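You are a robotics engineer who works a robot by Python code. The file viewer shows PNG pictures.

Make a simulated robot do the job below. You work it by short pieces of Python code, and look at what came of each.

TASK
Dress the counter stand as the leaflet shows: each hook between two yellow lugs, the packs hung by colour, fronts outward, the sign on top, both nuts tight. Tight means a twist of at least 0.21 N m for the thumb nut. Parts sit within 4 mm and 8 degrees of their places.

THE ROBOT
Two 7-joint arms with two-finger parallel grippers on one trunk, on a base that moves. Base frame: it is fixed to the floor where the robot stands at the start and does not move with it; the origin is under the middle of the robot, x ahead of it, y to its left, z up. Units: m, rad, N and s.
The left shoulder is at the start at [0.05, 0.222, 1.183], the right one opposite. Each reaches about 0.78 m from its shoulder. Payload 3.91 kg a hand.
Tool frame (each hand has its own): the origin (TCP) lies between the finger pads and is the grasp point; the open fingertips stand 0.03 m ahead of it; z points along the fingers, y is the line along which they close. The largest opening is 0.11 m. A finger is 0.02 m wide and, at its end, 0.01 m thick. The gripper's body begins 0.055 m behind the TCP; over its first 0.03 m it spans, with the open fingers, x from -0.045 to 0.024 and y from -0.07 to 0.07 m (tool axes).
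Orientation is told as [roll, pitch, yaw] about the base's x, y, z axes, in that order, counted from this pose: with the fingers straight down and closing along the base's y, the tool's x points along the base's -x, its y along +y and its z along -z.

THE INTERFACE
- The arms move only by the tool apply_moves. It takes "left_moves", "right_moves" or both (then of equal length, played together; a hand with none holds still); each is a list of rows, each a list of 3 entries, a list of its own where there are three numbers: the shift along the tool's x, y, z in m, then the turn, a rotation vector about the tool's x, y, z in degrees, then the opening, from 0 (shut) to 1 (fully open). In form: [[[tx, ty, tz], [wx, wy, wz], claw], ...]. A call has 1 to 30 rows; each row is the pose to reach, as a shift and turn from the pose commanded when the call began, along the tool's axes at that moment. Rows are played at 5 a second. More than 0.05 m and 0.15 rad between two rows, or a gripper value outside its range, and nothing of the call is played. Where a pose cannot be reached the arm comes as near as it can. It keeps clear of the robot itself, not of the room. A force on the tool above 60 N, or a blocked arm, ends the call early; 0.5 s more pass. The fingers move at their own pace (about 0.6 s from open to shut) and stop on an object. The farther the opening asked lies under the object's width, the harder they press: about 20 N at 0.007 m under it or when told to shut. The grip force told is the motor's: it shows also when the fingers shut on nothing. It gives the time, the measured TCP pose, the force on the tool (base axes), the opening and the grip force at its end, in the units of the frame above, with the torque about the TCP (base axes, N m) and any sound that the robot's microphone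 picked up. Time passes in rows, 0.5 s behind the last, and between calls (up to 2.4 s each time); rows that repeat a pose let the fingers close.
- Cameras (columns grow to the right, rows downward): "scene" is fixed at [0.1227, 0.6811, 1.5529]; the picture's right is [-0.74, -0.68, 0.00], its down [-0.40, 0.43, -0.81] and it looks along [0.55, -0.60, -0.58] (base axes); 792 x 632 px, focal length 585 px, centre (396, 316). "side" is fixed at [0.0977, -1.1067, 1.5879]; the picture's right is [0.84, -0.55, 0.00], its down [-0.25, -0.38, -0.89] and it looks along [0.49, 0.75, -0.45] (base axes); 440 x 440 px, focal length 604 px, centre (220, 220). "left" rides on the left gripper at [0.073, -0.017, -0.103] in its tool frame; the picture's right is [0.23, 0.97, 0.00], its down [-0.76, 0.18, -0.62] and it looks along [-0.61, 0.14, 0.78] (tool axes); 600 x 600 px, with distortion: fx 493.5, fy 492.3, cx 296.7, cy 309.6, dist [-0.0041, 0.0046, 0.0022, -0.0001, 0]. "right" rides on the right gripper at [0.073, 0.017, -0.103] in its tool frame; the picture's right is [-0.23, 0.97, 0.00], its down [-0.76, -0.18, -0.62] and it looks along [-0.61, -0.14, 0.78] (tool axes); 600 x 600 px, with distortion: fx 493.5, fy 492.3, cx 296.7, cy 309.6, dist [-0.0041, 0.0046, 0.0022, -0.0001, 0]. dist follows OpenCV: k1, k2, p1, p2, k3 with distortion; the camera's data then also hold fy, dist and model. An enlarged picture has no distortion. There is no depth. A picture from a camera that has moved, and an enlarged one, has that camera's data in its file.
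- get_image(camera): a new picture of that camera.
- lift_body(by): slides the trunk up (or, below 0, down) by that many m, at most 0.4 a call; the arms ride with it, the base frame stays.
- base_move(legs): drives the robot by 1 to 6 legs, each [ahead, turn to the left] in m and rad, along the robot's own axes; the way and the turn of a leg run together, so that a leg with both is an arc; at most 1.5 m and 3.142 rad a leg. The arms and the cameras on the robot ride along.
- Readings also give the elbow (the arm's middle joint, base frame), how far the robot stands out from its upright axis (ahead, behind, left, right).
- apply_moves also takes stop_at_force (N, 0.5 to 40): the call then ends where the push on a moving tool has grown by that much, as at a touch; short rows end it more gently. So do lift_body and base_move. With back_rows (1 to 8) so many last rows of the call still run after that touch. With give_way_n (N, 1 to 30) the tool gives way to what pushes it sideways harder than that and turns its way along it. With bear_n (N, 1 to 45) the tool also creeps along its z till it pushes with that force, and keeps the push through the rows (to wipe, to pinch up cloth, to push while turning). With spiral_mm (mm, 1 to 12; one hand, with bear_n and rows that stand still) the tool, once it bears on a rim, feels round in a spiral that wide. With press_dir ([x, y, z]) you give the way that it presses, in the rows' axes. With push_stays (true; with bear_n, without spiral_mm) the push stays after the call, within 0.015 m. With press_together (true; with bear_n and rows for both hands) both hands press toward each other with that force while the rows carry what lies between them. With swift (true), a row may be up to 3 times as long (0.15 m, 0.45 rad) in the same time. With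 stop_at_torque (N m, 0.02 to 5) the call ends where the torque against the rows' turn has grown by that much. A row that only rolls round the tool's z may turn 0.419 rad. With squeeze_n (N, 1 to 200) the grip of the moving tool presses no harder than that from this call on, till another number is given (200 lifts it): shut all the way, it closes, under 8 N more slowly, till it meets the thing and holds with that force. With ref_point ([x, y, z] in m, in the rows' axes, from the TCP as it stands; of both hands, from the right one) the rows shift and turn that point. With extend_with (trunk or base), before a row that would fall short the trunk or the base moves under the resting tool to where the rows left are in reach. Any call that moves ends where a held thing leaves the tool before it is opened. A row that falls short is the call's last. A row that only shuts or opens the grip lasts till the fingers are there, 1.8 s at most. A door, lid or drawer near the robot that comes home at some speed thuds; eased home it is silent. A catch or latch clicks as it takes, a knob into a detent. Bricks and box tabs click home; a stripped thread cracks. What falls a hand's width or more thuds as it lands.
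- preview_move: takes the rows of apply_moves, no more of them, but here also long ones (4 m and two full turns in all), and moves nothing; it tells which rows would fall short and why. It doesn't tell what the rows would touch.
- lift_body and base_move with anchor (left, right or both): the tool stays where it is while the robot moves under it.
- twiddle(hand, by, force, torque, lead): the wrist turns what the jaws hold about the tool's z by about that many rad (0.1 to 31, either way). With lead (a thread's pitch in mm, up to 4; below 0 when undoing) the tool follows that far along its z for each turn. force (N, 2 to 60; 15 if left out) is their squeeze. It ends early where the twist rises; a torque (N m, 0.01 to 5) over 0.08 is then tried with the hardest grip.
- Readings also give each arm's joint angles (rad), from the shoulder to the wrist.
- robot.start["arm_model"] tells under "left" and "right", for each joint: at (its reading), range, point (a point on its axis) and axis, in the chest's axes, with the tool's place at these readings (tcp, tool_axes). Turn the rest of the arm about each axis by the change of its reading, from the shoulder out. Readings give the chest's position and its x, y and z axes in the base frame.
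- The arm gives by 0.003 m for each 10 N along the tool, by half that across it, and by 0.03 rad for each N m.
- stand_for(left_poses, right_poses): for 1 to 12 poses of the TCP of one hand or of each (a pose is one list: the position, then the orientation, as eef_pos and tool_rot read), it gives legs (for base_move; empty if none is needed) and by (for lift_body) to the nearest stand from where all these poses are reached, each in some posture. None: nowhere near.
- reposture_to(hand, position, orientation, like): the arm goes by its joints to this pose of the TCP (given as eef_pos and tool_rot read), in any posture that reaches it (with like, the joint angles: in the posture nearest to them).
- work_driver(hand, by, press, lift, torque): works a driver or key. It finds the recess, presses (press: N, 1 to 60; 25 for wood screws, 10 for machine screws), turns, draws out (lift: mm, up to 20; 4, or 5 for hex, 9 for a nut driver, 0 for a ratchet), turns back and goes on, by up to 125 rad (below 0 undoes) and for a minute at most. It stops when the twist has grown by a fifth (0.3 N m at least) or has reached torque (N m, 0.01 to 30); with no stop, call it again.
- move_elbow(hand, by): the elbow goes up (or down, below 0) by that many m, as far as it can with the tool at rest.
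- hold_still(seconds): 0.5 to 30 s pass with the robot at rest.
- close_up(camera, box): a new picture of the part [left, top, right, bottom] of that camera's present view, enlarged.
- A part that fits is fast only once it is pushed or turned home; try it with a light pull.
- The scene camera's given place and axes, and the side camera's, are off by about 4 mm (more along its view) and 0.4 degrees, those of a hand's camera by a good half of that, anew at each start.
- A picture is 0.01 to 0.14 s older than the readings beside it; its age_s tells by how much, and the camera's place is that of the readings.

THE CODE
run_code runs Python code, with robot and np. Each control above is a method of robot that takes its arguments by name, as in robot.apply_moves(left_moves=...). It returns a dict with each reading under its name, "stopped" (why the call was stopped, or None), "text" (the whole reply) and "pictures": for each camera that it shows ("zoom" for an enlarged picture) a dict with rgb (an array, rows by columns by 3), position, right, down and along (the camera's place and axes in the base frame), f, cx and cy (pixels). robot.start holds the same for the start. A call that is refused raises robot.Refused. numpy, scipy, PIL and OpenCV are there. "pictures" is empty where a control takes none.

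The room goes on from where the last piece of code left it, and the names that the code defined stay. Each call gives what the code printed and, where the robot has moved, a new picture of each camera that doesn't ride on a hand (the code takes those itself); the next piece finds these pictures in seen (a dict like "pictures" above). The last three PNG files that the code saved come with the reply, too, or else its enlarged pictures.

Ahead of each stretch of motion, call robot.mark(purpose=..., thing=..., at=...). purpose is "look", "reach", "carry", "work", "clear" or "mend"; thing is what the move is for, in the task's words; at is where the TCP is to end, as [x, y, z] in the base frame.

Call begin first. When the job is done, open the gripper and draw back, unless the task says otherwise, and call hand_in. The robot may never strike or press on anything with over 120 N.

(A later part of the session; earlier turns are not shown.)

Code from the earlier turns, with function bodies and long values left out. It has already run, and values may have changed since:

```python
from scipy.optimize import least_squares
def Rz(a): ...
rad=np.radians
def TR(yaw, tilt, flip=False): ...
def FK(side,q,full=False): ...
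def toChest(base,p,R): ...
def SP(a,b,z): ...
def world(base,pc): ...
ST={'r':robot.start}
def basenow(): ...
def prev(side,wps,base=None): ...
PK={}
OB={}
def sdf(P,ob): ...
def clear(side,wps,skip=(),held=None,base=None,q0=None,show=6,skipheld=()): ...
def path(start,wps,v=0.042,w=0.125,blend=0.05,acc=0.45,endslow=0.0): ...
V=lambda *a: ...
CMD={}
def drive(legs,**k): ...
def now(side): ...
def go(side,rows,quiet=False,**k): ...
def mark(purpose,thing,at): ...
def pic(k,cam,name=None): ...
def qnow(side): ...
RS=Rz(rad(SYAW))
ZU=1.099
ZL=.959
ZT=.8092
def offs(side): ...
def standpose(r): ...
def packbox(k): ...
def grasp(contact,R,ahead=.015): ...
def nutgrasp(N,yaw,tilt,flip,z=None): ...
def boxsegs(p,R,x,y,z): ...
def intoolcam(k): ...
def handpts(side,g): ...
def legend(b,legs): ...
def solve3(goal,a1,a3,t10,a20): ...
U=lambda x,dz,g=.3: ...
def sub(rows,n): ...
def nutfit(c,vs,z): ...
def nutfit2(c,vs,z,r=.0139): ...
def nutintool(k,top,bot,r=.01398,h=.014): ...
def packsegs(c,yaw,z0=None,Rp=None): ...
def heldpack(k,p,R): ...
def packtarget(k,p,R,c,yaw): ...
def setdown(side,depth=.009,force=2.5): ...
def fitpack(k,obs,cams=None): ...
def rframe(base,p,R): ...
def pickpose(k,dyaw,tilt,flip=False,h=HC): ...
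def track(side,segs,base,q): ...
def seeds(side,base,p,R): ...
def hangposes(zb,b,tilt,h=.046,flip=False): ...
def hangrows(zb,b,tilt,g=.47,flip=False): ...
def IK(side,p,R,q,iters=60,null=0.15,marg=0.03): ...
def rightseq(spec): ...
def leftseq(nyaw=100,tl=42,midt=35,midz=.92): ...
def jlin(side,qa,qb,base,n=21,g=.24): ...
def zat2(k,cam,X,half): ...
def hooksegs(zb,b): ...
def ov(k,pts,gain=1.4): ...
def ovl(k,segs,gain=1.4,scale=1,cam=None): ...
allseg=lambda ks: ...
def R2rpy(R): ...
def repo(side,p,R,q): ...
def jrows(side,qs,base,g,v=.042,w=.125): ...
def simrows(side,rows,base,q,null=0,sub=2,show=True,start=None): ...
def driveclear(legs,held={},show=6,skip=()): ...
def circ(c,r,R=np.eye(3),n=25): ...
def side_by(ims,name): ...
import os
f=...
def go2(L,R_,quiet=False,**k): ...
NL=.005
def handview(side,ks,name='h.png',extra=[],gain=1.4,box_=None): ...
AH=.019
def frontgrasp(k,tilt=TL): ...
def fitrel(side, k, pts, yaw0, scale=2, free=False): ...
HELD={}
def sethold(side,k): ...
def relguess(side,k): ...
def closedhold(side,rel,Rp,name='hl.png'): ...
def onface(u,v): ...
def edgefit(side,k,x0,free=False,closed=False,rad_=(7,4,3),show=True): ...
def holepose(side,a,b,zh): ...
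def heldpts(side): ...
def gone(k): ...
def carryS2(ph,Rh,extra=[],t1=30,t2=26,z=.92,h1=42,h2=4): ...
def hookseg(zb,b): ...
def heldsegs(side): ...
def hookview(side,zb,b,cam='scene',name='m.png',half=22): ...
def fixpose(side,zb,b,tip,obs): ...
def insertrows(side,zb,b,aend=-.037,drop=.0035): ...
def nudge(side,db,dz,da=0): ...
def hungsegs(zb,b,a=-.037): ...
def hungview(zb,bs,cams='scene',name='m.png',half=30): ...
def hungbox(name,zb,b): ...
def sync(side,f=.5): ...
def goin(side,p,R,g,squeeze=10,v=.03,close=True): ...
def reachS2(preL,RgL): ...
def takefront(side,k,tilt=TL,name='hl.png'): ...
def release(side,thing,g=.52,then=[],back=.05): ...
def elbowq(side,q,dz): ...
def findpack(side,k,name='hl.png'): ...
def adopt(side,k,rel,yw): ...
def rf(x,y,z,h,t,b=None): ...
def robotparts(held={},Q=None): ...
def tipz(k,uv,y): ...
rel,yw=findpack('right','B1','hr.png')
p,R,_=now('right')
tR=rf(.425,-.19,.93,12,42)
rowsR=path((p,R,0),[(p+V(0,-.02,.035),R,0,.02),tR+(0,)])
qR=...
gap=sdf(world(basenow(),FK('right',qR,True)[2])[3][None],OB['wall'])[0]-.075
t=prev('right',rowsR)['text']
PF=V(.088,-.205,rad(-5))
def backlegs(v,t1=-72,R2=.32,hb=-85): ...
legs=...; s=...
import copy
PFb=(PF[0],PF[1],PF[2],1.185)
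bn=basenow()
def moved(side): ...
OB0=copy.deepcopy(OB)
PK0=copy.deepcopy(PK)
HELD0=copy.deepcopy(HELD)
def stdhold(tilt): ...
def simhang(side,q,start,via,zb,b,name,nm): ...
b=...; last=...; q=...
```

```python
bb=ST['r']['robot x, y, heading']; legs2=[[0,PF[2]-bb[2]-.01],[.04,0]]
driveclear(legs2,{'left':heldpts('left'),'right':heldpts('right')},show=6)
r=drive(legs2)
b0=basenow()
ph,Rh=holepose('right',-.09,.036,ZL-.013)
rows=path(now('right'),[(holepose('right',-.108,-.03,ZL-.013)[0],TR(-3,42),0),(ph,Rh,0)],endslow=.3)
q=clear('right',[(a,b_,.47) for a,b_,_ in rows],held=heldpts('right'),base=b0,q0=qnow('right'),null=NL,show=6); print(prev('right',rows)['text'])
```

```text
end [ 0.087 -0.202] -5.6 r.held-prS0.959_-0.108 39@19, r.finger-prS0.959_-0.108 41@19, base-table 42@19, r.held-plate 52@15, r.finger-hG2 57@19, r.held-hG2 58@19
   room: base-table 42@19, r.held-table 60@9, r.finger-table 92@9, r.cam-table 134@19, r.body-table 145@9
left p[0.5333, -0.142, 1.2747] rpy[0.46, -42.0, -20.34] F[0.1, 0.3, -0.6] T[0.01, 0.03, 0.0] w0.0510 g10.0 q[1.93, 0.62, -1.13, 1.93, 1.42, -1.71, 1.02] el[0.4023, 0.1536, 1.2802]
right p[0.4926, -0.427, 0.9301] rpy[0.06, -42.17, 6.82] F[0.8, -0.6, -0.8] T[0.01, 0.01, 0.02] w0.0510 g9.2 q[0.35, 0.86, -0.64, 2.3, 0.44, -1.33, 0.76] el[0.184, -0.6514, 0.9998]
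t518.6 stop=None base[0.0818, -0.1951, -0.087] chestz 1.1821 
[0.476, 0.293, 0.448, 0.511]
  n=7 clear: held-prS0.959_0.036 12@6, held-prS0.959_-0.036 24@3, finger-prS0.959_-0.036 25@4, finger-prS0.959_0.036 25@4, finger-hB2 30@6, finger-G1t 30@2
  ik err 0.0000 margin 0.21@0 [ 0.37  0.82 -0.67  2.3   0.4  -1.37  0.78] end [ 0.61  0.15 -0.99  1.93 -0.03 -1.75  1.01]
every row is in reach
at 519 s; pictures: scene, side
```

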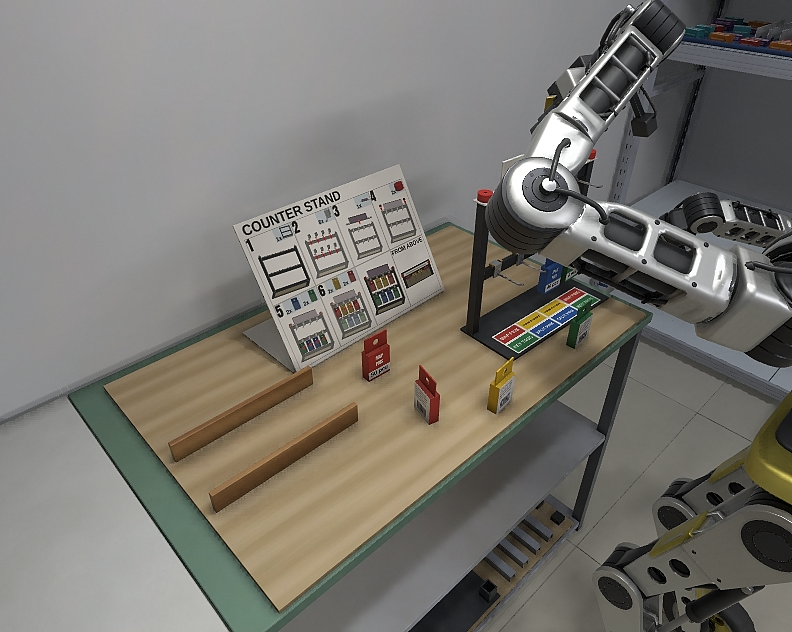

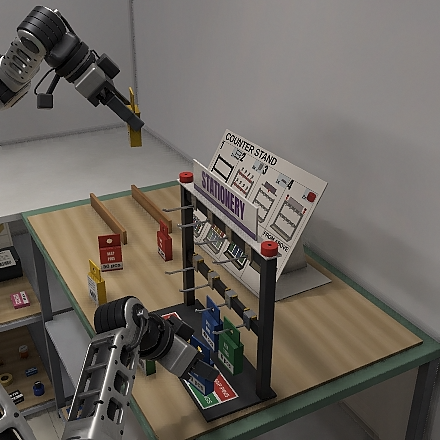

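```python
mark('carry','blue pack',holepose('right',-.037,.036,ZL-.0225)[0]); r=go('right',rows)
p,R,_=now('right'); o,Rp=HELD['right']; pic('hv','right')
rel,Rp2,yw=edgefit('right','hv',np.r_[R@o,rad(-6.56),0,0],closed=True,free=True,rad_=(4,3)); print('model',(R@o*1000).round(1))
hookview('right',ZL,.036,cam='side scene')
```

```text
right p[0.54, -0.2513, 0.9291] rpy[-0.4, -41.83, -6.07] F[-0.2, 0.0, -0.7] T[-0.02, 0.0, -0.02] w0.0510 g9.1 q[0.61, 0.14, -0.99, 1.91, -0.04, -1.75, 1.0] el[0.2912, -0.4695, 0.9459]
t520.4 stop=None base[0.082, -0.1952, -0.087] chestz 1.1819 {"right joints allow a turn about the tool's z of": [1.222, -5.411]}
   off mm [3.3 0.3 1. ] deg [-0.28  0.21  0.22]
edgefit rel [ 12.6  -2.  -61.3] yaw -6.6 roll/pitch [-0.1  3.6] inliers 43/52
model [ 12.6  -1.7 -60.1]
hole (cmd) [-90.  36. 946.]
at 520 s; pictures: scene, side, m.png
```

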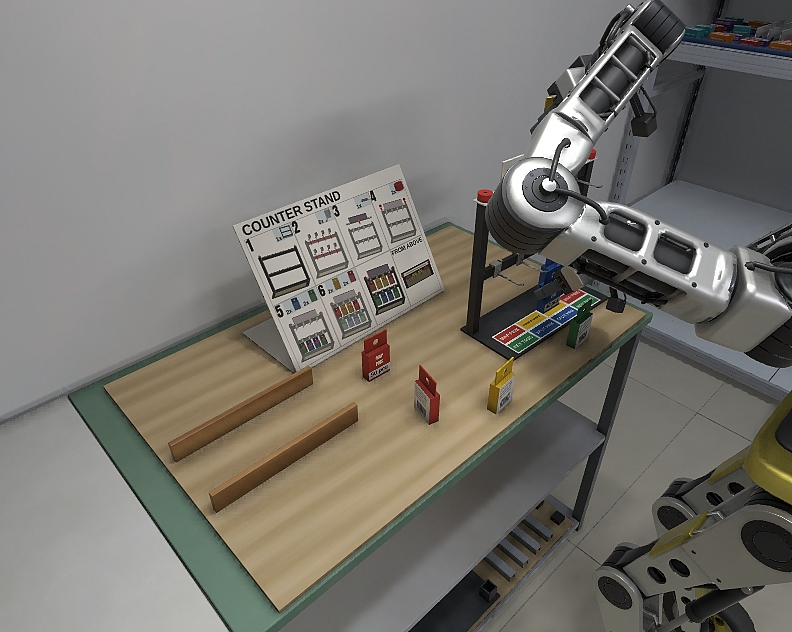

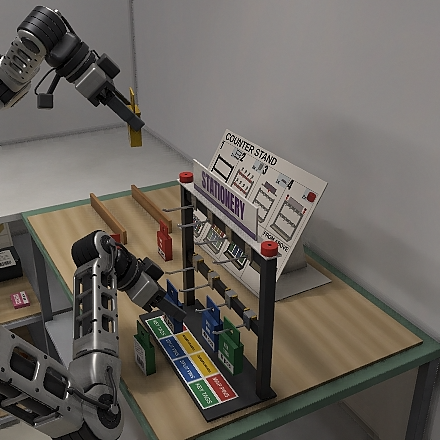

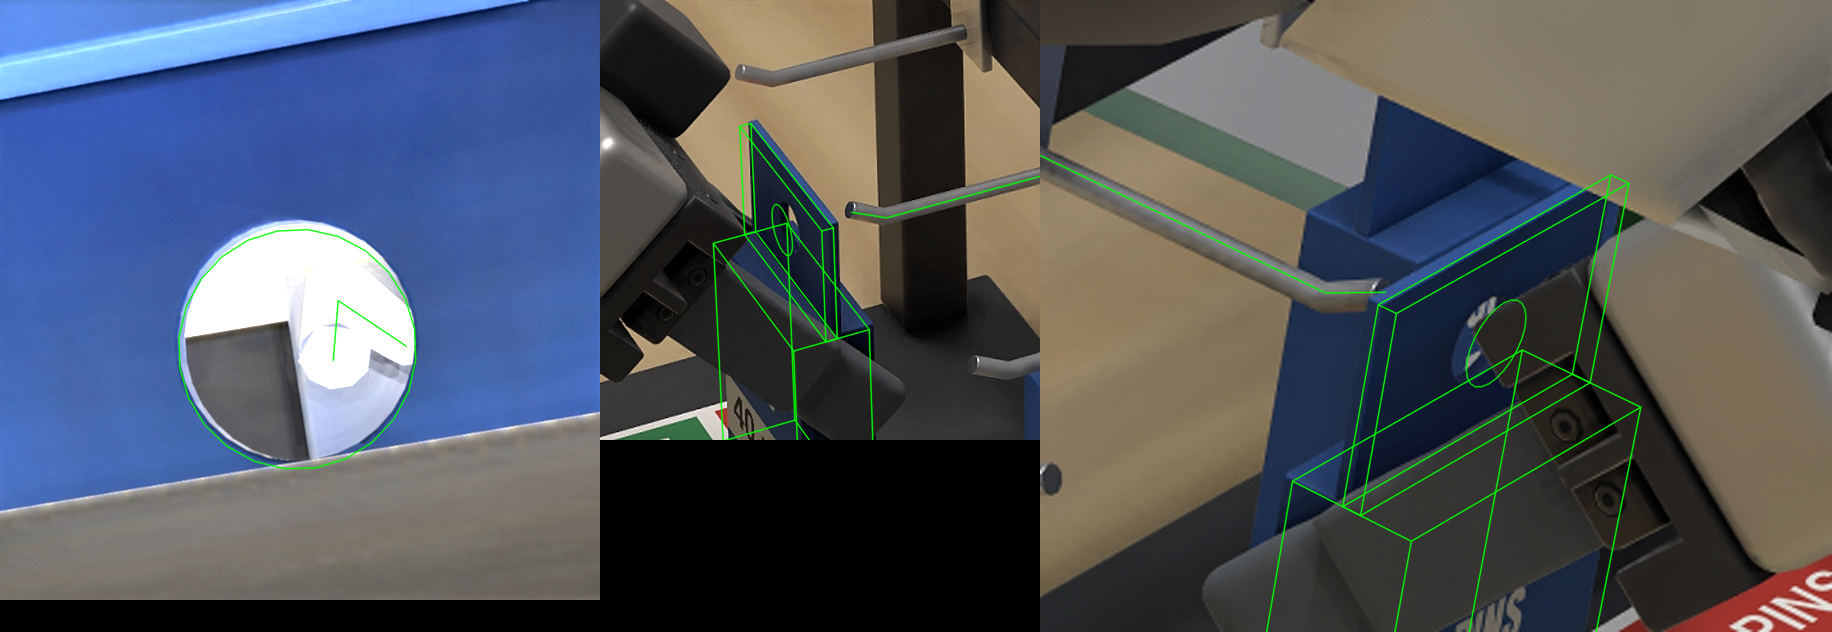

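```python
fixpose('right',ZL,.036,(335,357),{'zscene':{'tl':(341,305)},'zside':{'tl':(148,124),'tr':(229,225)}})
rows=insertrows('right',ZL,.036,drop=.0035)
r=go('right',rows,stop_at_force=3)
hookview('right',ZL,.036,cam='side scene')
```

```text
offset (a,b,z) mm [ 2.2 -0.2  0.2] res [-0.5 -0.2  0.4  0.   0.1 -0.   0.4  0.8 -0.2 -0.1 -0.1]
right p[0.5861, -0.2574, 0.9201] rpy[-0.4, -41.77, -6.25] F[0.2, 0.2, -0.1] T[0.02, -0.01, -0.02] w0.0510 g9.2 q[0.67, 0.12, -0.93, 1.73, 0.01, -1.61, 0.95] el[0.3078, -0.4618, 0.9561]
t523.0 stop=None base[0.082, -0.1952, -0.087] chestz 1.1819 {"right joints allow a turn about the tool's z of": [1.396, -5.236]}
   off mm [-3.2  0.2  0.3] deg [-0.27  0.26  0.05]
hole (cmd) [-37.   36.  937.7]
at 523 s; pictures: scene, side, m.png
```

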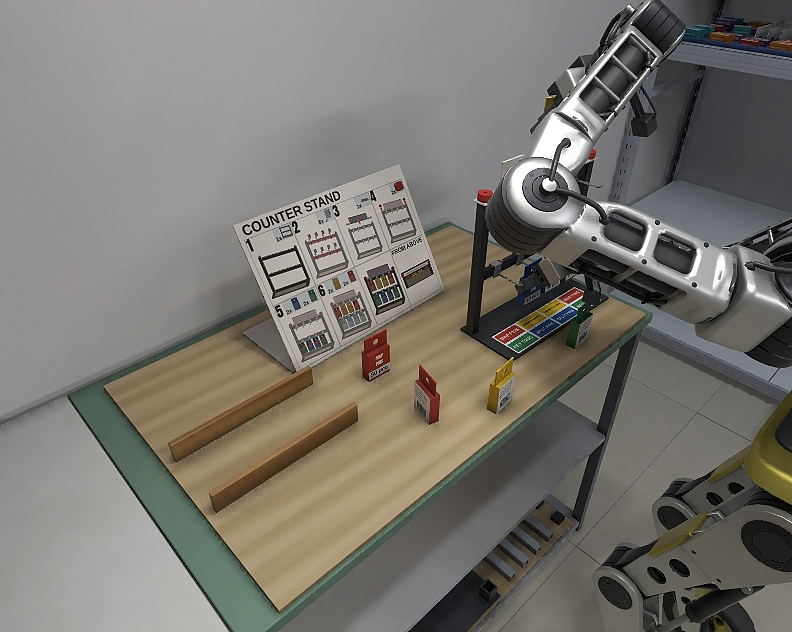

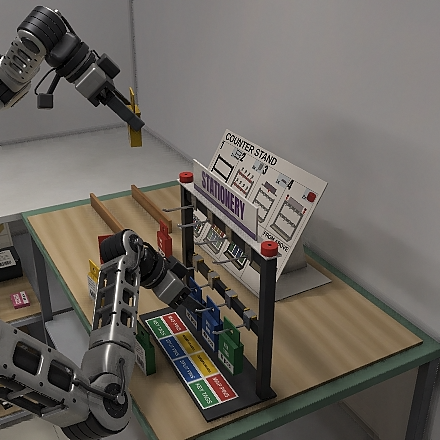

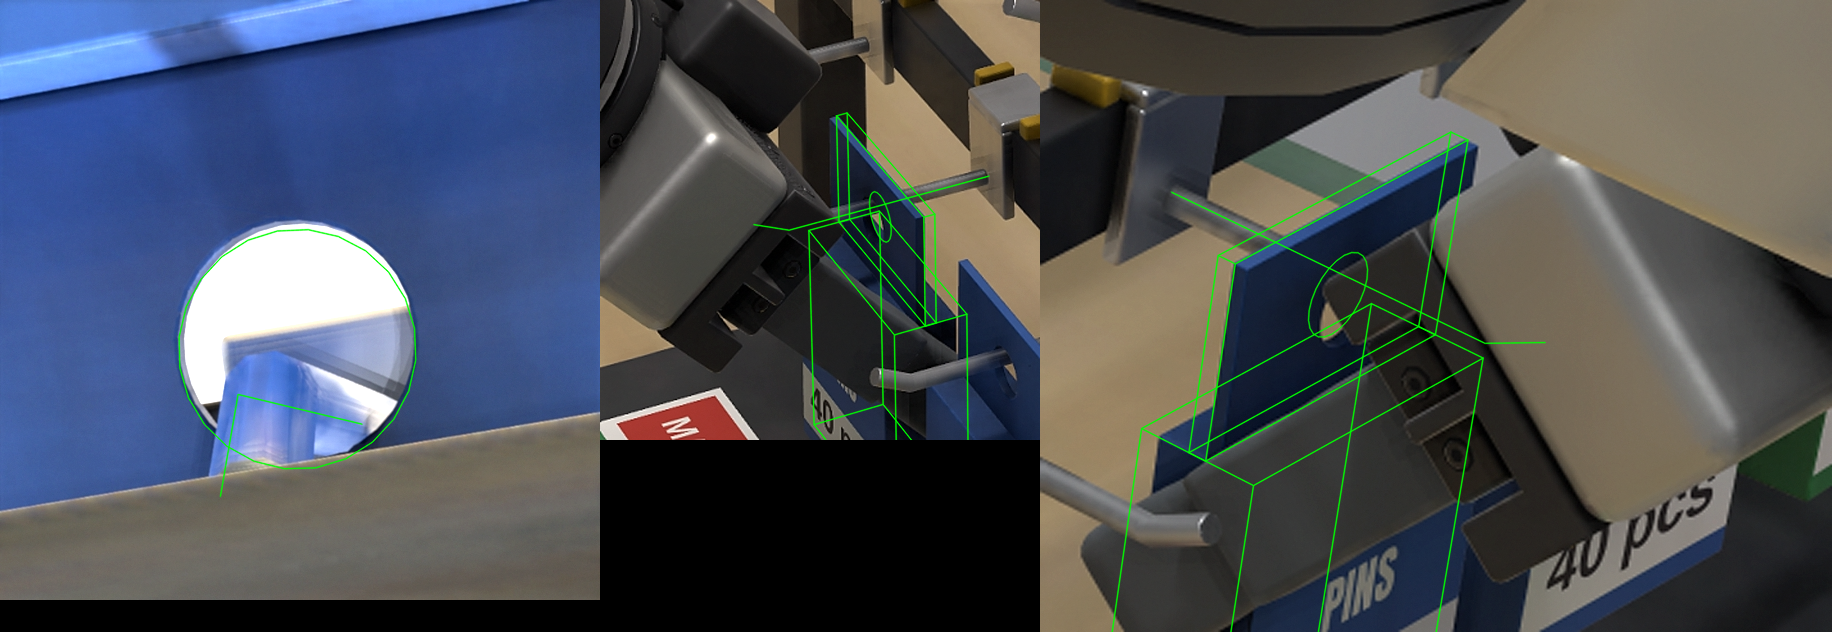

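```python
p,R,_=now('right'); CMD['right']=(p+RS@V(-.002,-.001,0),R)
r=nudge('right',.001,-.0002,.002); print(r['right_ft_force'],offs('right')[0])
hookview('right',ZL,.036,cam='side scene')
```

```text
[0.2, 0.9, 1.1] [-0.0002  0.0002  0.0001]
hole (cmd) [-37.   36.  937.5]
at 523 s; pictures: scene, side, m.png
```

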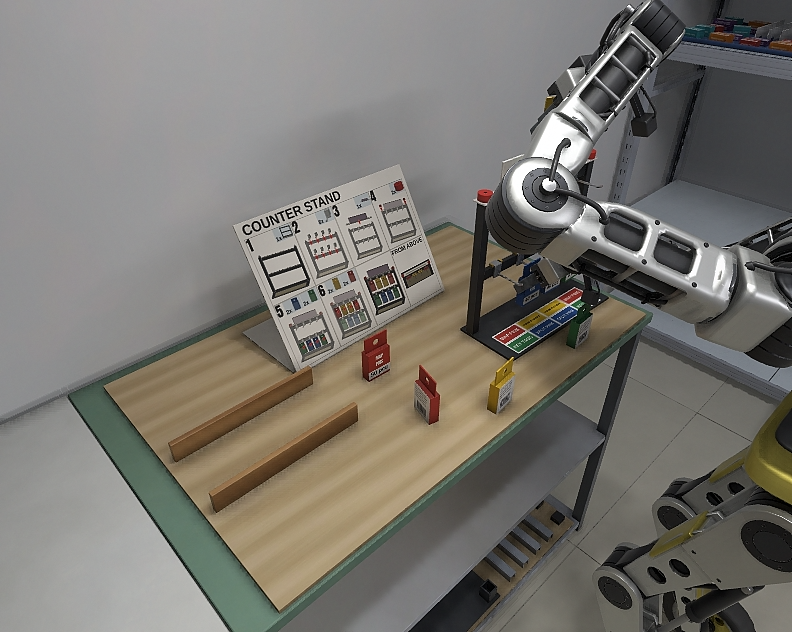

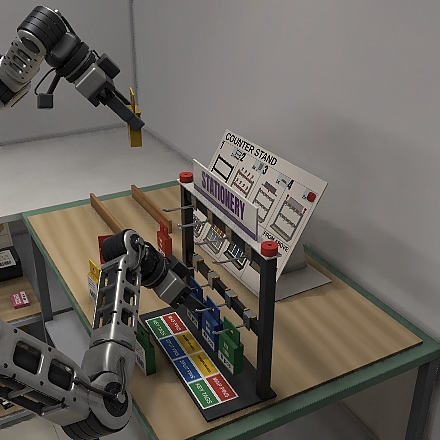

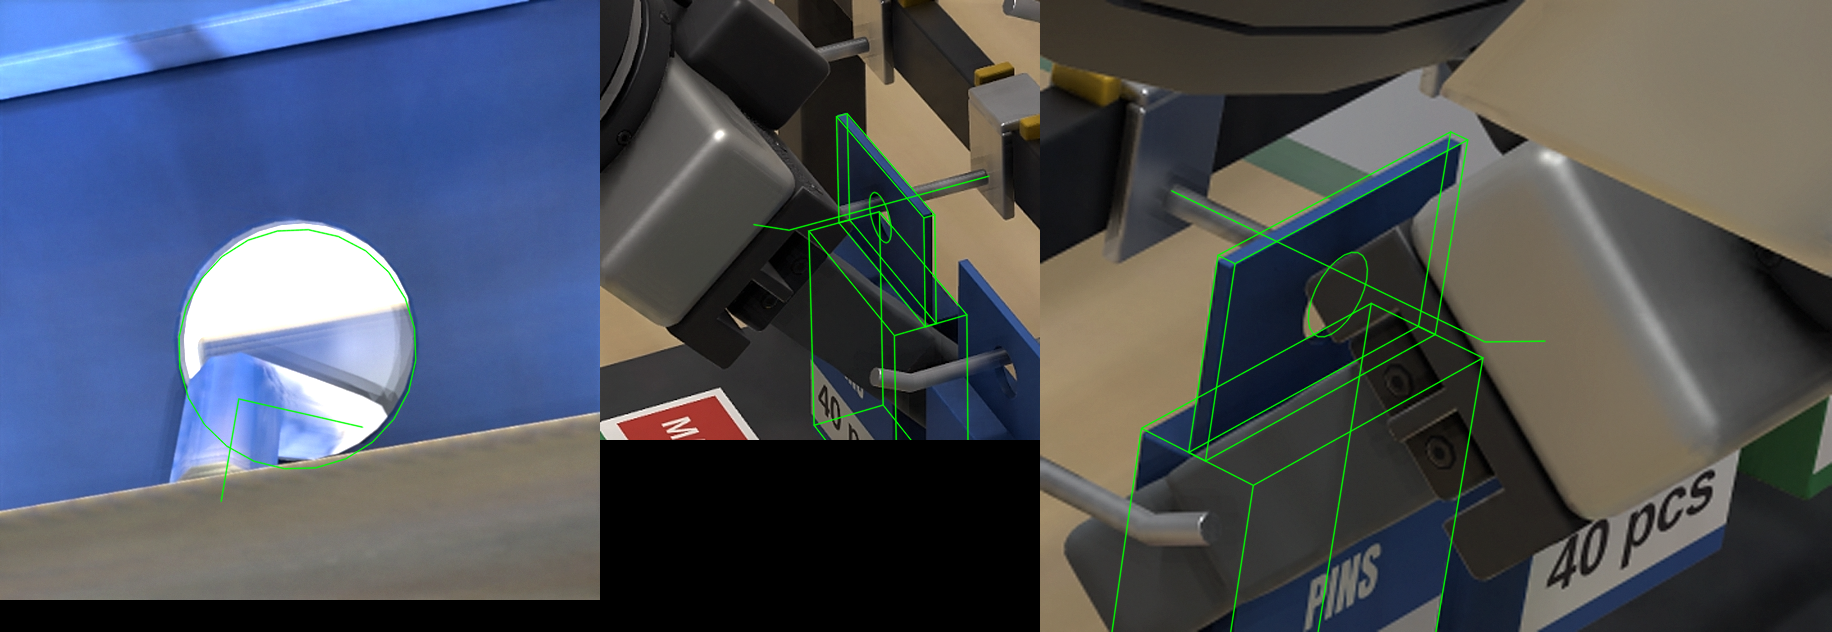

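```python
hungbox('hB1',ZL,.036); b0=basenow(); p,R,_=now('right')
pg,Rg=pickpose('G1',-90,0); up=V(0,0,.068)
then=[(V(.495,-.258,.955),TR(12,26),.45,.03),(pg+up,Rg,.38)]
rows=path((p,R,.52),[(p+RS@V(-.035,0,0),R,.52,.006),(p+RS@V(-.065,0,.002),R,.6,.015)]+then,v=.036)
q=clear('right',rows[2:],base=b0,q0=qnow('right'),null=NL,show=6); print(prev('right',rows)['text'])
q=clear('right',path((pg+up,Rg,.38),[(pg,Rg,.38)]),base=b0,q0=q,null=NL,show=4)
G1old=dict(PK['G1']); held=heldpack('G1',pg,Rg)
c2=SP(-.160,.075,0); G1yaw=30; ps,Rs=packtarget('G1',pg,Rg,c2,G1yaw); gone('G1')
rowsT=path((pg,Rg,.18),[(pg+V(0,0,.016),Rg,.18,.008),(ps+V(0,0,.016),Rs,.18,.008),(ps+V(0,0,.006),Rs,.18)],endslow=.3)
q=clear('right',rowsT,held=held,base=b0,q0=q,null=NL,show=5,skipheld=('table',))
PK['G1'].update(c=c2,yaw=G1yaw); packbox('G1'); pf,Rf=frontgrasp('G1'); preF=pf-Rf[:,2]*.0
rowsG=path((ps,Rs,.8),[(ps+V(0,0,.006),TR(G1yaw-20,12),.8,.05),(pf,Rf,.7)],endslow=.3)
q=clear('right',rowsG,base=b0,q0=q,null=NL,show=6)
print(c2); PK['G1']=G1old; packbox('G1')
```

```text
n=16 clear: finger-G1t 13@10, finger-G1 40@15, body-prS1.099_0.036 40@12, fore-prS1.099_0.036 40@15, wrist-prS1.099_0.036 40@15, finger-prS0.959_-0.036 41@0
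  ik err 0.0000 margin 0.04@14 [ 0.96  0.26 -1.04  1.79  1.02 -1.97 -0.33] end [ 0.97  0.26 -1.05  1.78  1.03 -1.97 -0.36]
every row is in reach
  n=4 clear: finger-G1 11@3, finger-G1t 19@2, body-G1t 23@3, finger-plate 24@3
  ik err 0.0000 margin 0.06@0 [ 0.96  0.27 -1.07  1.77  1.02 -1.95 -0.36] end [ 0.89  0.29 -1.15  1.71  0.94 -1.8  -0.41]
  n=24 clear: held-plate 18@10, body-prS0.959_0.036 22@3, body-prS0.959_0.108 30@21, wrist-prS1.099_0.036 30@6, fore-prS1.099_0.036 30@6
  ik err 0.0000 margin 0.03@21 [ 0.77  0.02 -0.97  1.58  0.69 -1.98  2.01] end [ 0.76  0.02 -0.98  1.57  0.67 -1.95  2.06]
  n=18 clear: finger-G1 12@15, finger-G1t 13@16, body-G1t 23@0, finger-plate 23@0, body-prS0.959_0.108 30@0, finger-table 31@14
  ik err 0.0000 margin 0.08@0 [ 0.76  0.02 -1.    1.56  0.67 -1.93  2.04] end [ 0.85  0.47 -1.48  2.06  0.28 -1.21  1.01]
[ 0.4842 -0.2065  0.    ]
at 523 s; pictures: scene, side
```

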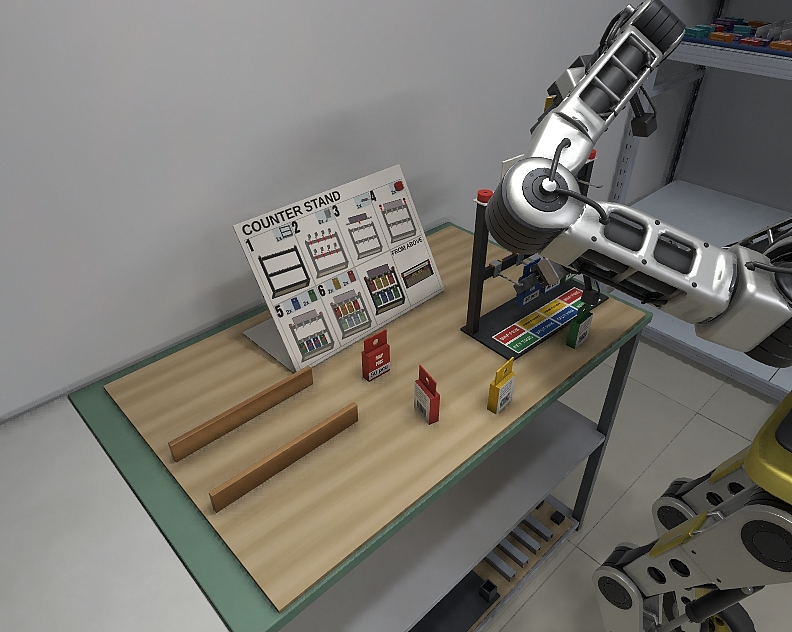

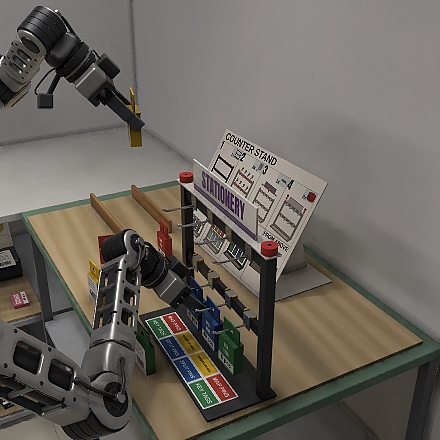

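```python
up=V(0,0,.074); then=[(V(.495,-.258,.958),TR(12,26),.45,.03),(pg+up,Rg,.38)]
r=release('right','blue pack',then=then)
handview('right',['G1'],'hr.png'); hungview(ZL,[-.108,-.036,.036],cams='side scene',half=42)
```

```text
right p[0.4797, -0.2659, 0.9445] rpy[0.06, 0.34, 86.69] F[0.4, -0.3, -0.6] T[-0.01, 0.01, -0.02] w0.0416 g0.0 q[1.22, 0.34, -1.32, 1.77, 1.27, -1.76, -0.24] el[0.3777, -0.5308, 1.0885]
t528.7 stop=None base[0.082, -0.1952, -0.087] chestz 1.1808 {"right joints allow a turn about the tool's z of": [3.316, -2.793]}
   off mm [-0.   0.6  0.3] deg [-0.34  0.08 -0.17]
at 529 s; pictures: scene, side, hr.png, m.png
```

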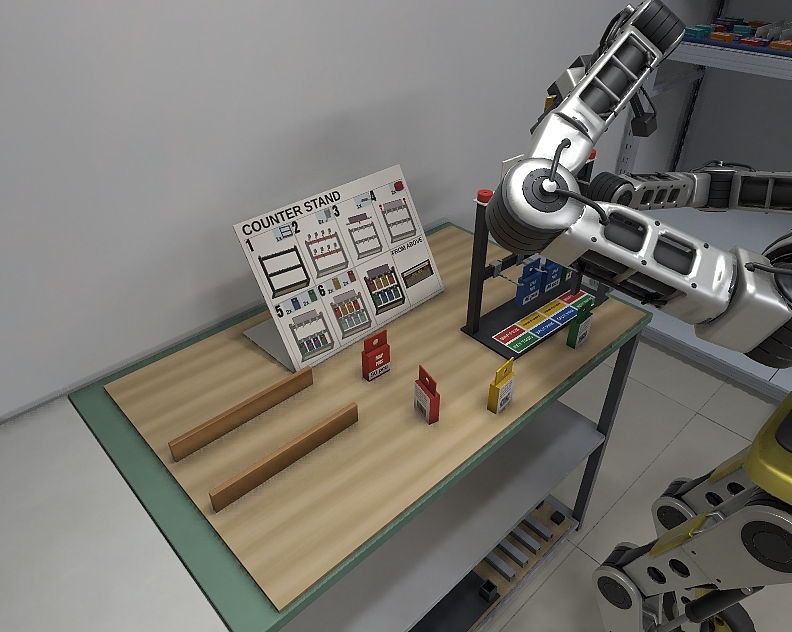

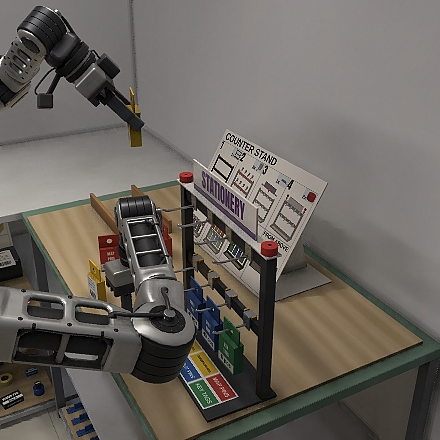

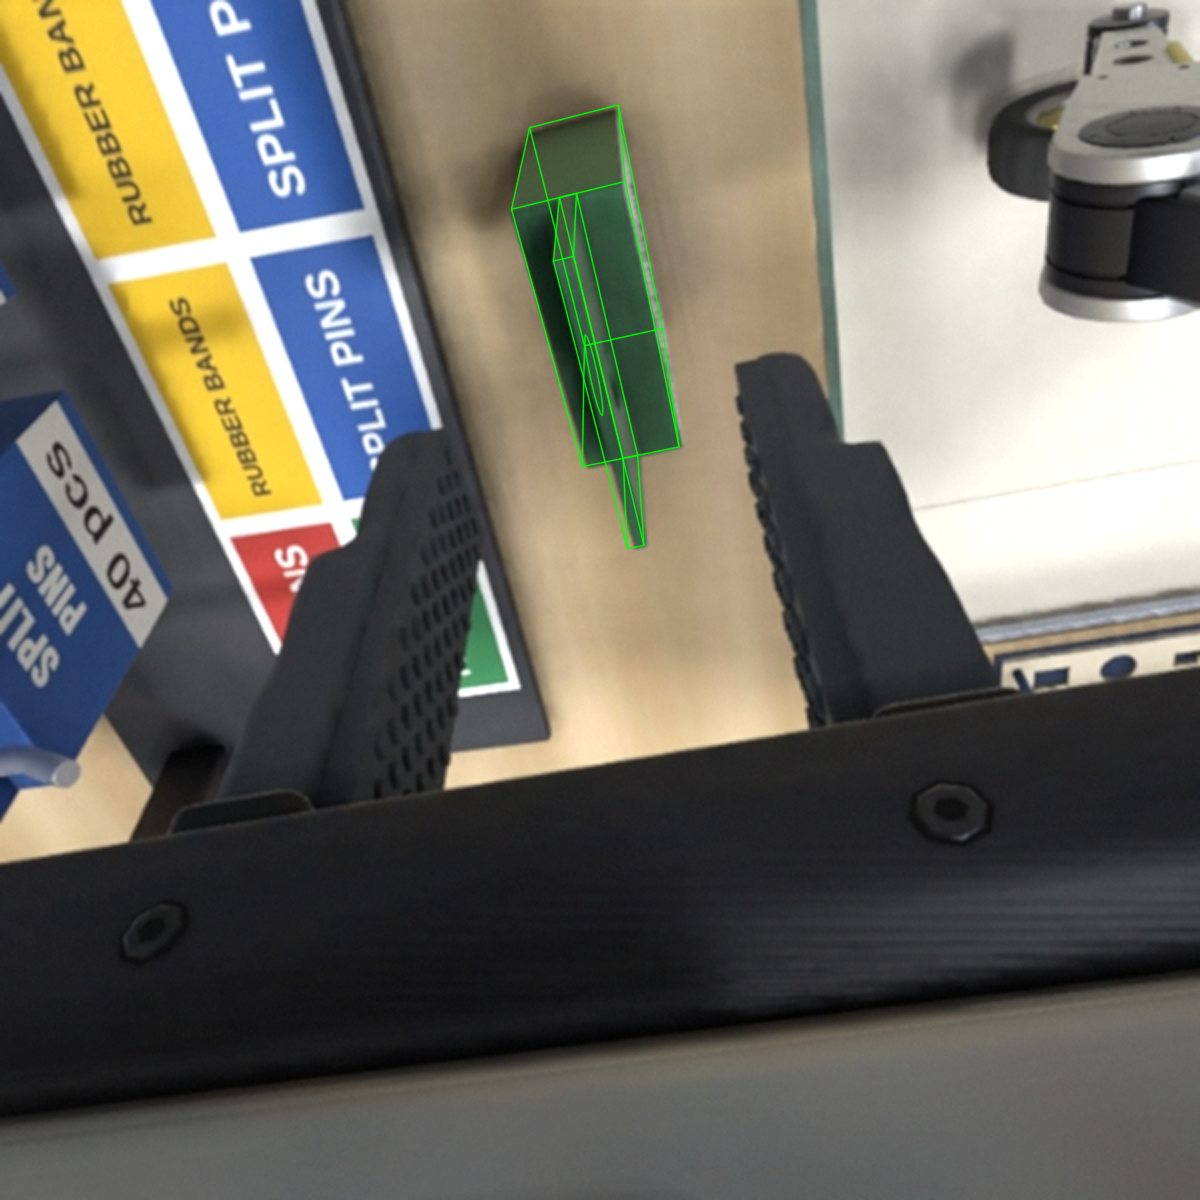

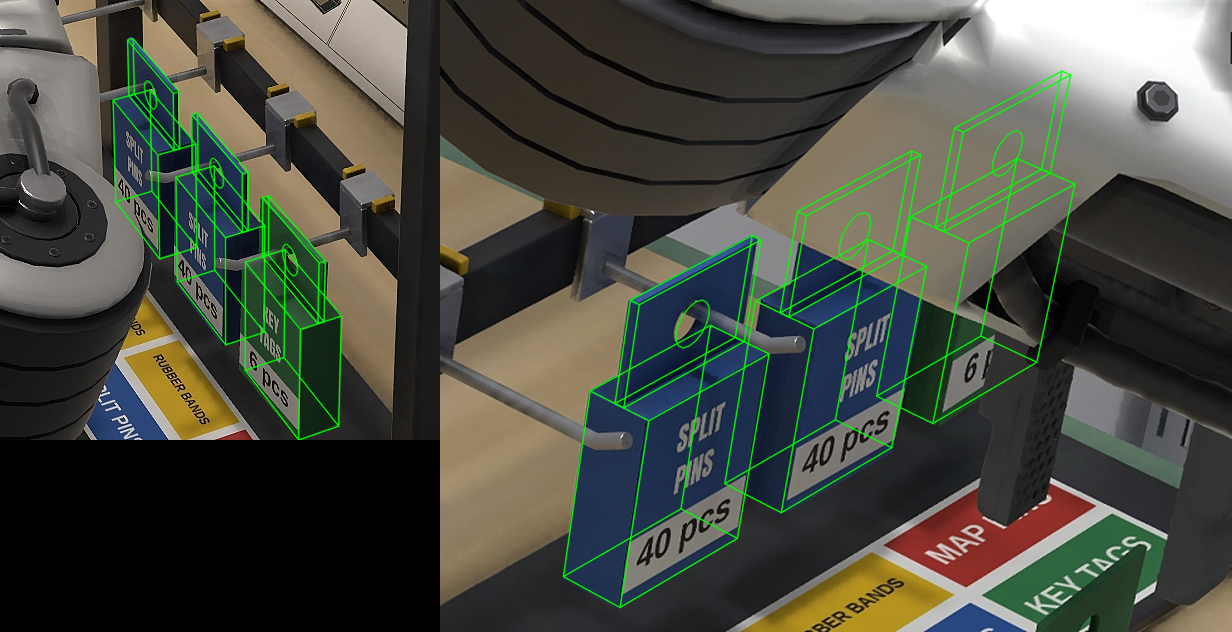

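```python
mark('reach','green pack',pg)
w=goin('right',pg,Rg,.38); assert w and .015<w<.023
gone('G1')
rowsT=path((pg,Rg,0),[(pg+V(0,0,.016),Rg,0,.008),(ps+V(0,0,.016),Rs,0,.008),(ps+V(0,0,.006),Rs,0)],endslow=.3)
q=clear('right',[(a,b_,.18) for a,b_,_ in rowsT],held=held,base=basenow(),q0=qnow('right'),null=NL,show=5,skipheld=('table',))
t=prev('right',rowsT)['text']; print(t); assert 'every row' in t
mark('carry','green pack',ps); r=go('right',rowsT); assert not r['stopped']
r=setdown('right',depth=.0105,force=2.5)
PK['G1'].update(c=c2,yaw=G1yaw); packbox('G1')
ims=[]
for cm in('side','scene'):
    zat2('z'+cm,cm,c2+V(0,0,ZT+.046),34); ims.append(ovl('z'+cm,allseg(['G1'])))
os.remove('/tmp/_o.png'); side_by(ims,'m.png')
```

```text
right p[0.4781, -0.2654, 0.8689] rpy[0.0, 0.34, 87.03] F[0.0, -0.7, 0.0] T[0.0, 0.01, -0.01] w0.0195 g9.3 q[1.1, 0.34, -1.41, 1.7, 1.13, -1.62, -0.3] el[0.3657, -0.5309, 1.0554]
t531.7 stop=None base[0.0821, -0.1952, -0.087] chestz 1.1808 {'left_mean force': [0.03, -0.06, -0.23], 'right_mean force': [0.02, 0.0, -0.05], "right joints allow a turn about the tool's z of": [3.491, -2.793]}
   off mm [-1.6  1.1 -1.3] deg [-0.34  0.02  0.17]
  n=24 clear: held-plate 18@10, body-prS0.959_0.036 22@3, body-prS0.959_0.108 30@21, fore-prS1.099_0.036 30@6, wrist-prS1.099_0.036 30@6
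  ik err 0.0000 margin 0.16@22 [ 0.92  0.1  -1.15  1.58  0.9  -1.85  2.2 ] end [ 0.91  0.1  -1.16  1.57  0.89 -1.83  2.19]
every row is in reach
right p[0.4843, -0.2076, 0.8765] rpy[-0.17, 0.11, -59.87] F[0.6, -0.5, -0.2] T[0.01, 0.03, -0.04] w0.0192 g9.5 q[0.98, 0.12, -1.25, 1.55, 0.97, -1.76, 2.23] el[0.3652, -0.4636, 1.0243]
t536.9 stop=None base[0.082, -0.1952, -0.087] chestz 1.1818 {"right joints allow a turn about the tool's z of": [1.047, -5.411]}
   off mm [ 0.1 -1.1  0.3] deg [0.01 0.21 0.13]
setdown drop 0.0073 stopped [0.3, 0.2, 1.0] w 0.0194 9.5
at 539 s; pictures: scene, side, m.png
```

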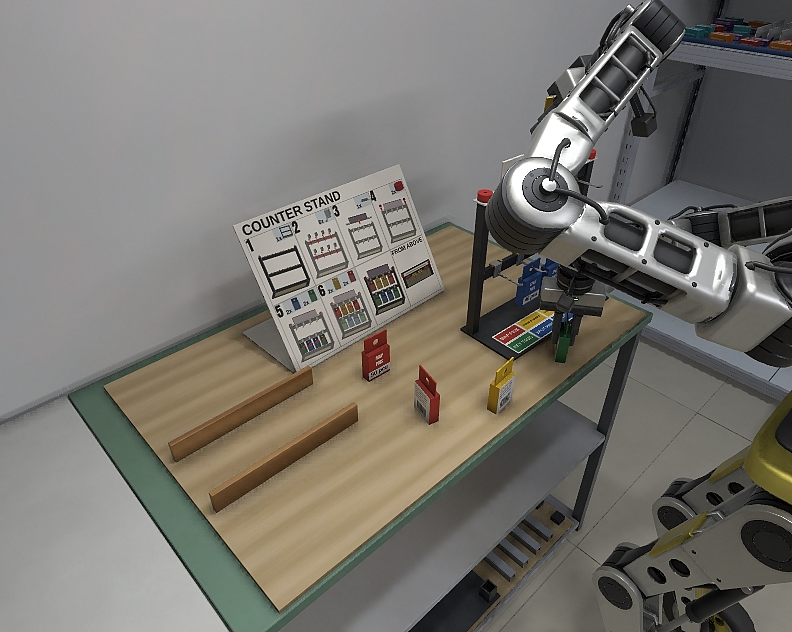

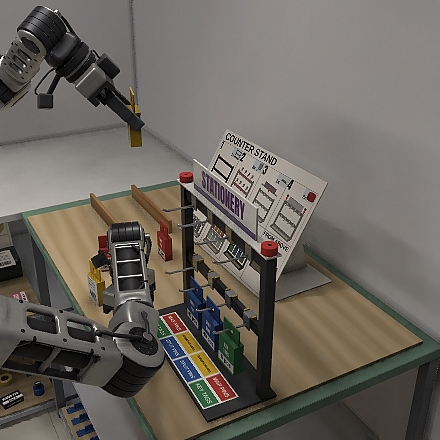

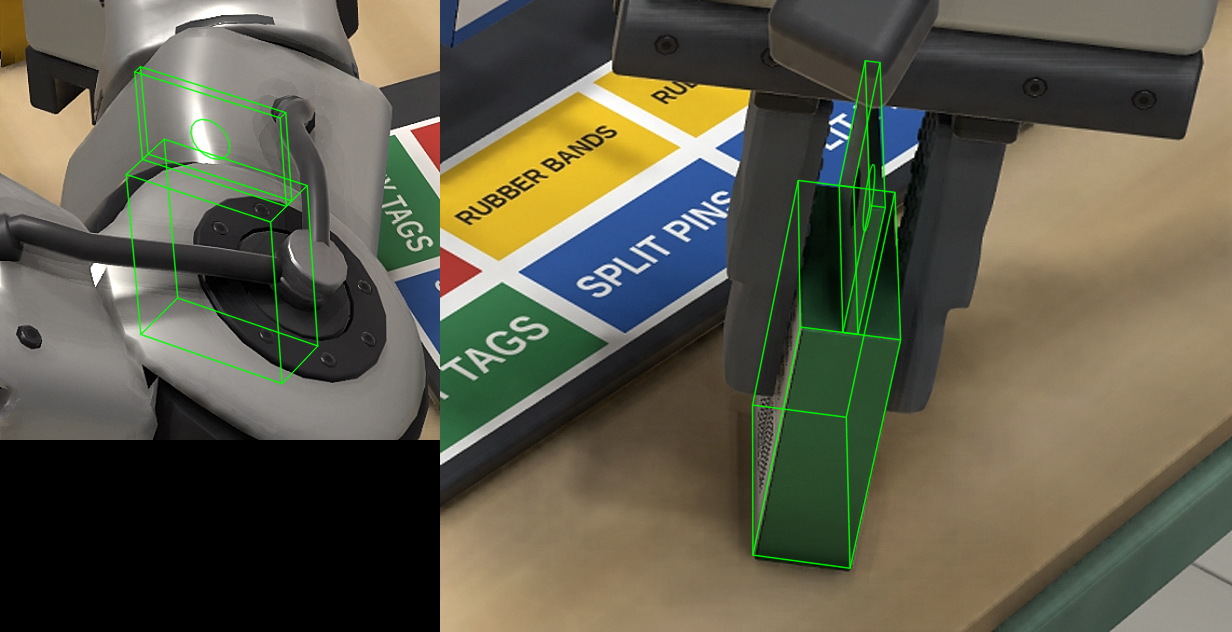

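```python
sync('right'); p,R,_=now('right'); pf,Rf=frontgrasp('G1')
rowsG=path((p,R,.8),[(p+V(0,0,.006),TR(G1yaw-20,12),.8,.05),(pf,Rf,.7)],endslow=.3)
q=clear('right',rowsG,base=basenow(),q0=qnow('right'),null=NL,show=5); t=prev('right',rowsG)['text']; assert 'every row' in t
mark('reach','green pack',pf)
r=go('right',[(p,R,.8)],quiet=True); assert r['right_gripper_width']>.08
r=go('right',rowsG); assert not r['stopped']
rel,yw=findpack('right','G1','hr.png'); print('nominal',relguess('right','G1')[:3]*1000)
```

```text
n=18 clear: finger-G1 12@16, finger-G1t 13@16, body-G1t 21@0, finger-plate 21@0, finger-table 30@2
  ik err 0.0000 margin 0.26@0 [ 0.97  0.12 -1.27  1.56  0.96 -1.75  2.21] end [ 1.06  0.47 -1.7   2.06  0.32 -1.16  1.21]
right p[0.4734, -0.2132, 0.8688] rpy[-0.06, -41.83, 30.02] F[0.3, -1.1, 0.2] T[-0.02, -0.01, 0.0] w0.0777 g0.1 q[1.04, 0.47, -1.68, 2.05, 0.32, -1.16, 1.19] el[0.3413, -0.563, 1.0406]
t543.7 stop=None base[0.0821, -0.1951, -0.087] chestz 1.1819 {"right joints allow a turn about the tool's z of": [2.793, -5.236]}
   off mm [ 0.2 -0.3 -0.5] deg [-0.12  0.13 -0.02]
edgefit rel [ 11.4   8.3 -59.4] yaw 30.9 roll/pitch [-0.1  0. ] inliers 42/52
pack by cmd [ 0.4846 -0.2046  0.8099] by meas [ 0.4848 -0.2049  0.8094] model [ 0.4842 -0.2065  0.    ]
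nominal [ 11.0102   6.3567 -60.1198]
at 544 s; pictures: scene, side, hr.png
```

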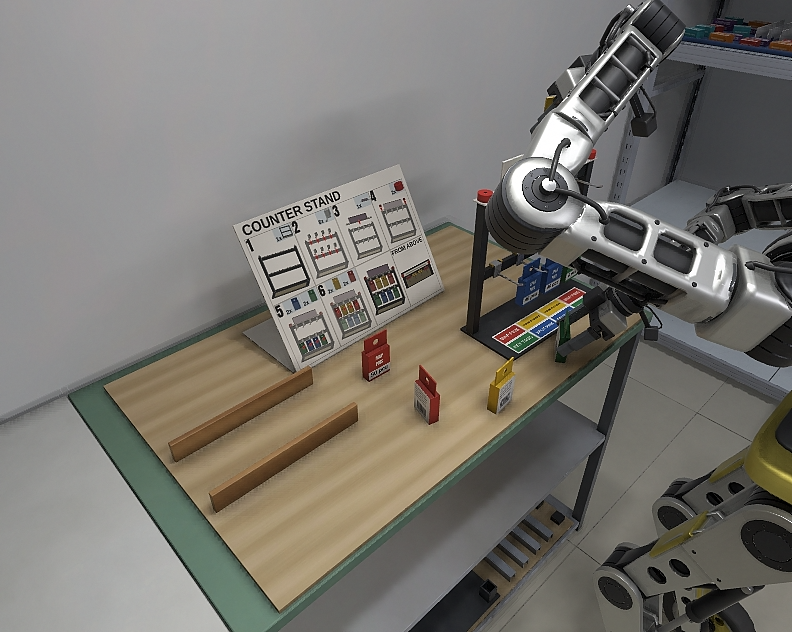

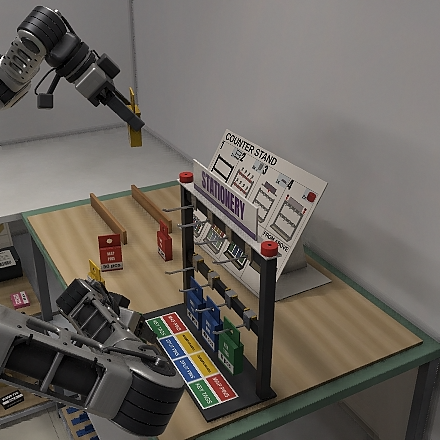

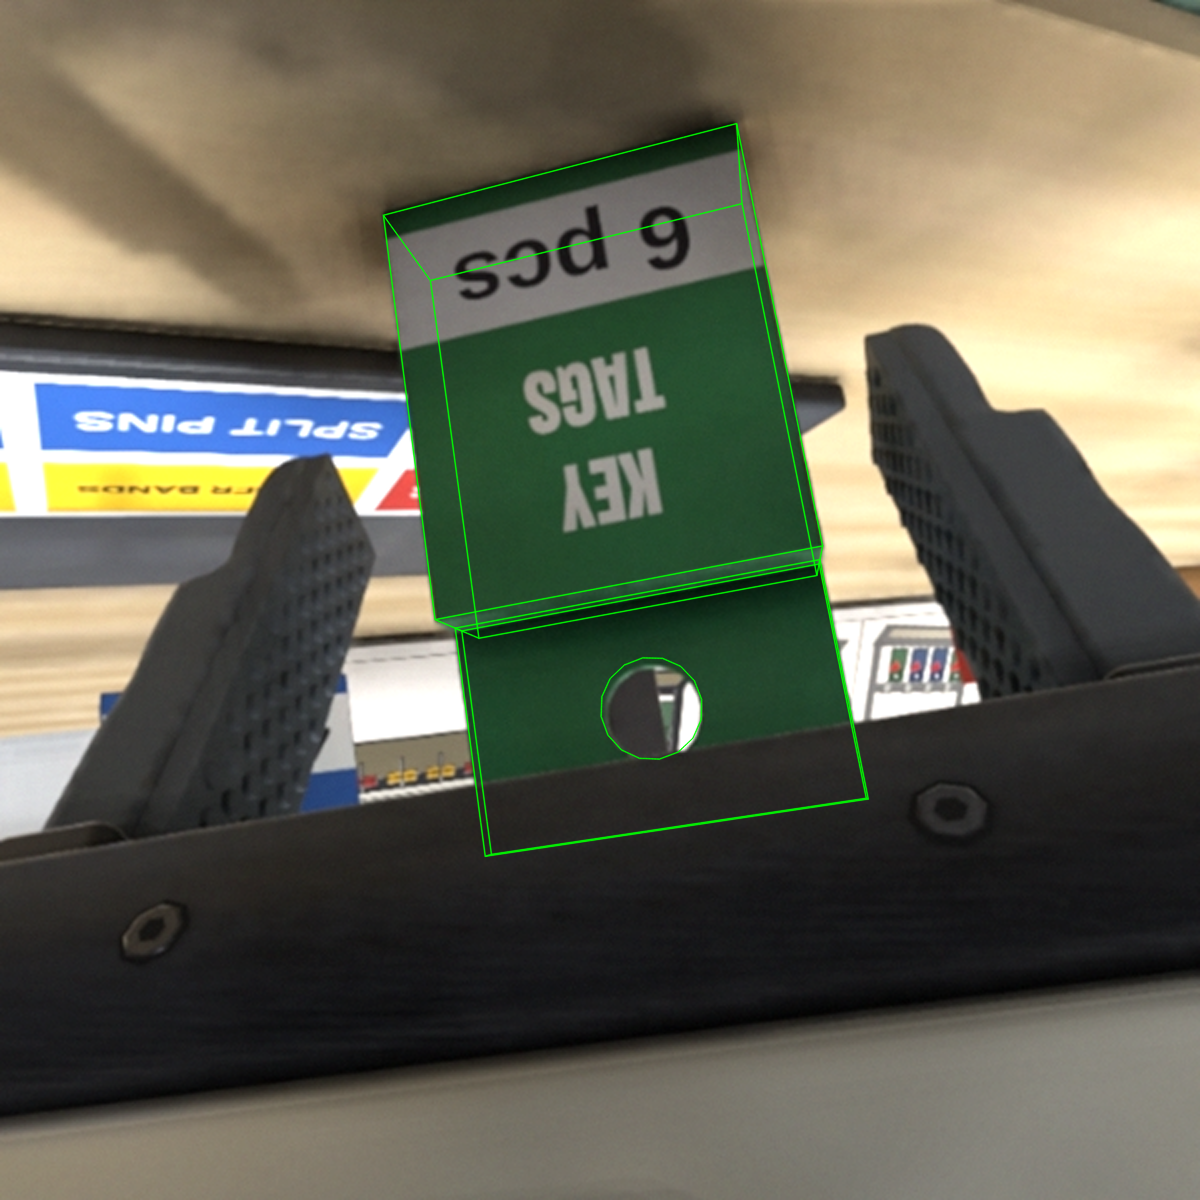

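```python
p,R,_=now('right'); r=go('right',[(p,R,0)],squeeze_n=10); assert .046<r['right_gripper_width']<.055
closedhold('right',rel,Rz(rad(yw)),'hr.png'); gone('G1'); sync('right')
p,R,_=now('right'); ph,Rh=holepose('right',-.09,.108,ZL-.013)
rows=path((p,R,0),[(p+V(.004,.003,.04),R,0,.03),(ph,Rh,0)],endslow=.3)
q=clear('right',[(a,b_,.47) for a,b_,_ in rows],held=heldpts('right'),base=basenow(),q0=qnow('right'),null=NL,show=5,skipheld=('table',)); t=prev('right',rows)['text']; assert 'every row' in t
mark('carry','green pack',holepose('right',-.037,.108,ZL-.0225)[0]); r=go('right',rows)
hookview('right',ZL,.108,cam='side scene')
```

```text
right p[0.4736, -0.2132, 0.869] rpy[-0.17, -41.83, 30.02] F[-0.2, -0.4, 0.0] T[-0.01, -0.03, -0.03] w0.0514 g9.8 q[1.04, 0.47, -1.68, 2.05, 0.32, -1.16, 1.19] el[0.3413, -0.563, 1.0406]
t545.4 stop=None base[0.082, -0.1952, -0.087] chestz 1.1819 {'left_mean force': [-0.02, 0.07, -0.26], 'right_mean force': [0.02, 0.04, 0.03], "right joints allow a turn about the tool's z of": [2.793, -5.236]}
   off mm [ 0.4 -0.3 -0.3] deg [-0.2   0.09 -0.09]
edgefit rel [ 12.3   6.8 -59.6] yaw 30.2 roll/pitch [0. 0.] inliers 33/52
   before, centred [ 12.1   7.  -59.4]
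   in tool [29.4 -0.3 53.7]
  n=9 clear: held-prS0.959_0.108 12@8, held-plate 19@0, finger-hB1 31@8, finger-prS0.959_0.108 31@8, finger-prS0.959_0.036 37@8
  ik err 0.0000 margin 0.32@8 [ 1.1   0.07 -1.49  1.72  0.37 -1.68  1.54] end [ 1.1   0.07 -1.49  1.72  0.37 -1.68  1.54]
right p[0.5435, -0.1803, 0.9278] rpy[0.06, -41.94, -6.42] F[1.0, -0.2, 0.0] T[-0.02, -0.04, -0.01] w0.0510 g9.1 q[1.09, 0.07, -1.48, 1.71, 0.37, -1.68, 1.53] el[0.3779, -0.4508, 1.0485]
t547.6 stop=None base[0.082, -0.1952, -0.087] chestz 1.1847 {"right joints allow a turn about the tool's z of": [2.094, -5.236]}
   off mm [-0.1 -0.5  0.2] deg [0.05 0.05 0.18]
hole (cmd) [-90. 108. 946.]
at 548 s; pictures: scene, side, hr.png, m.png
```

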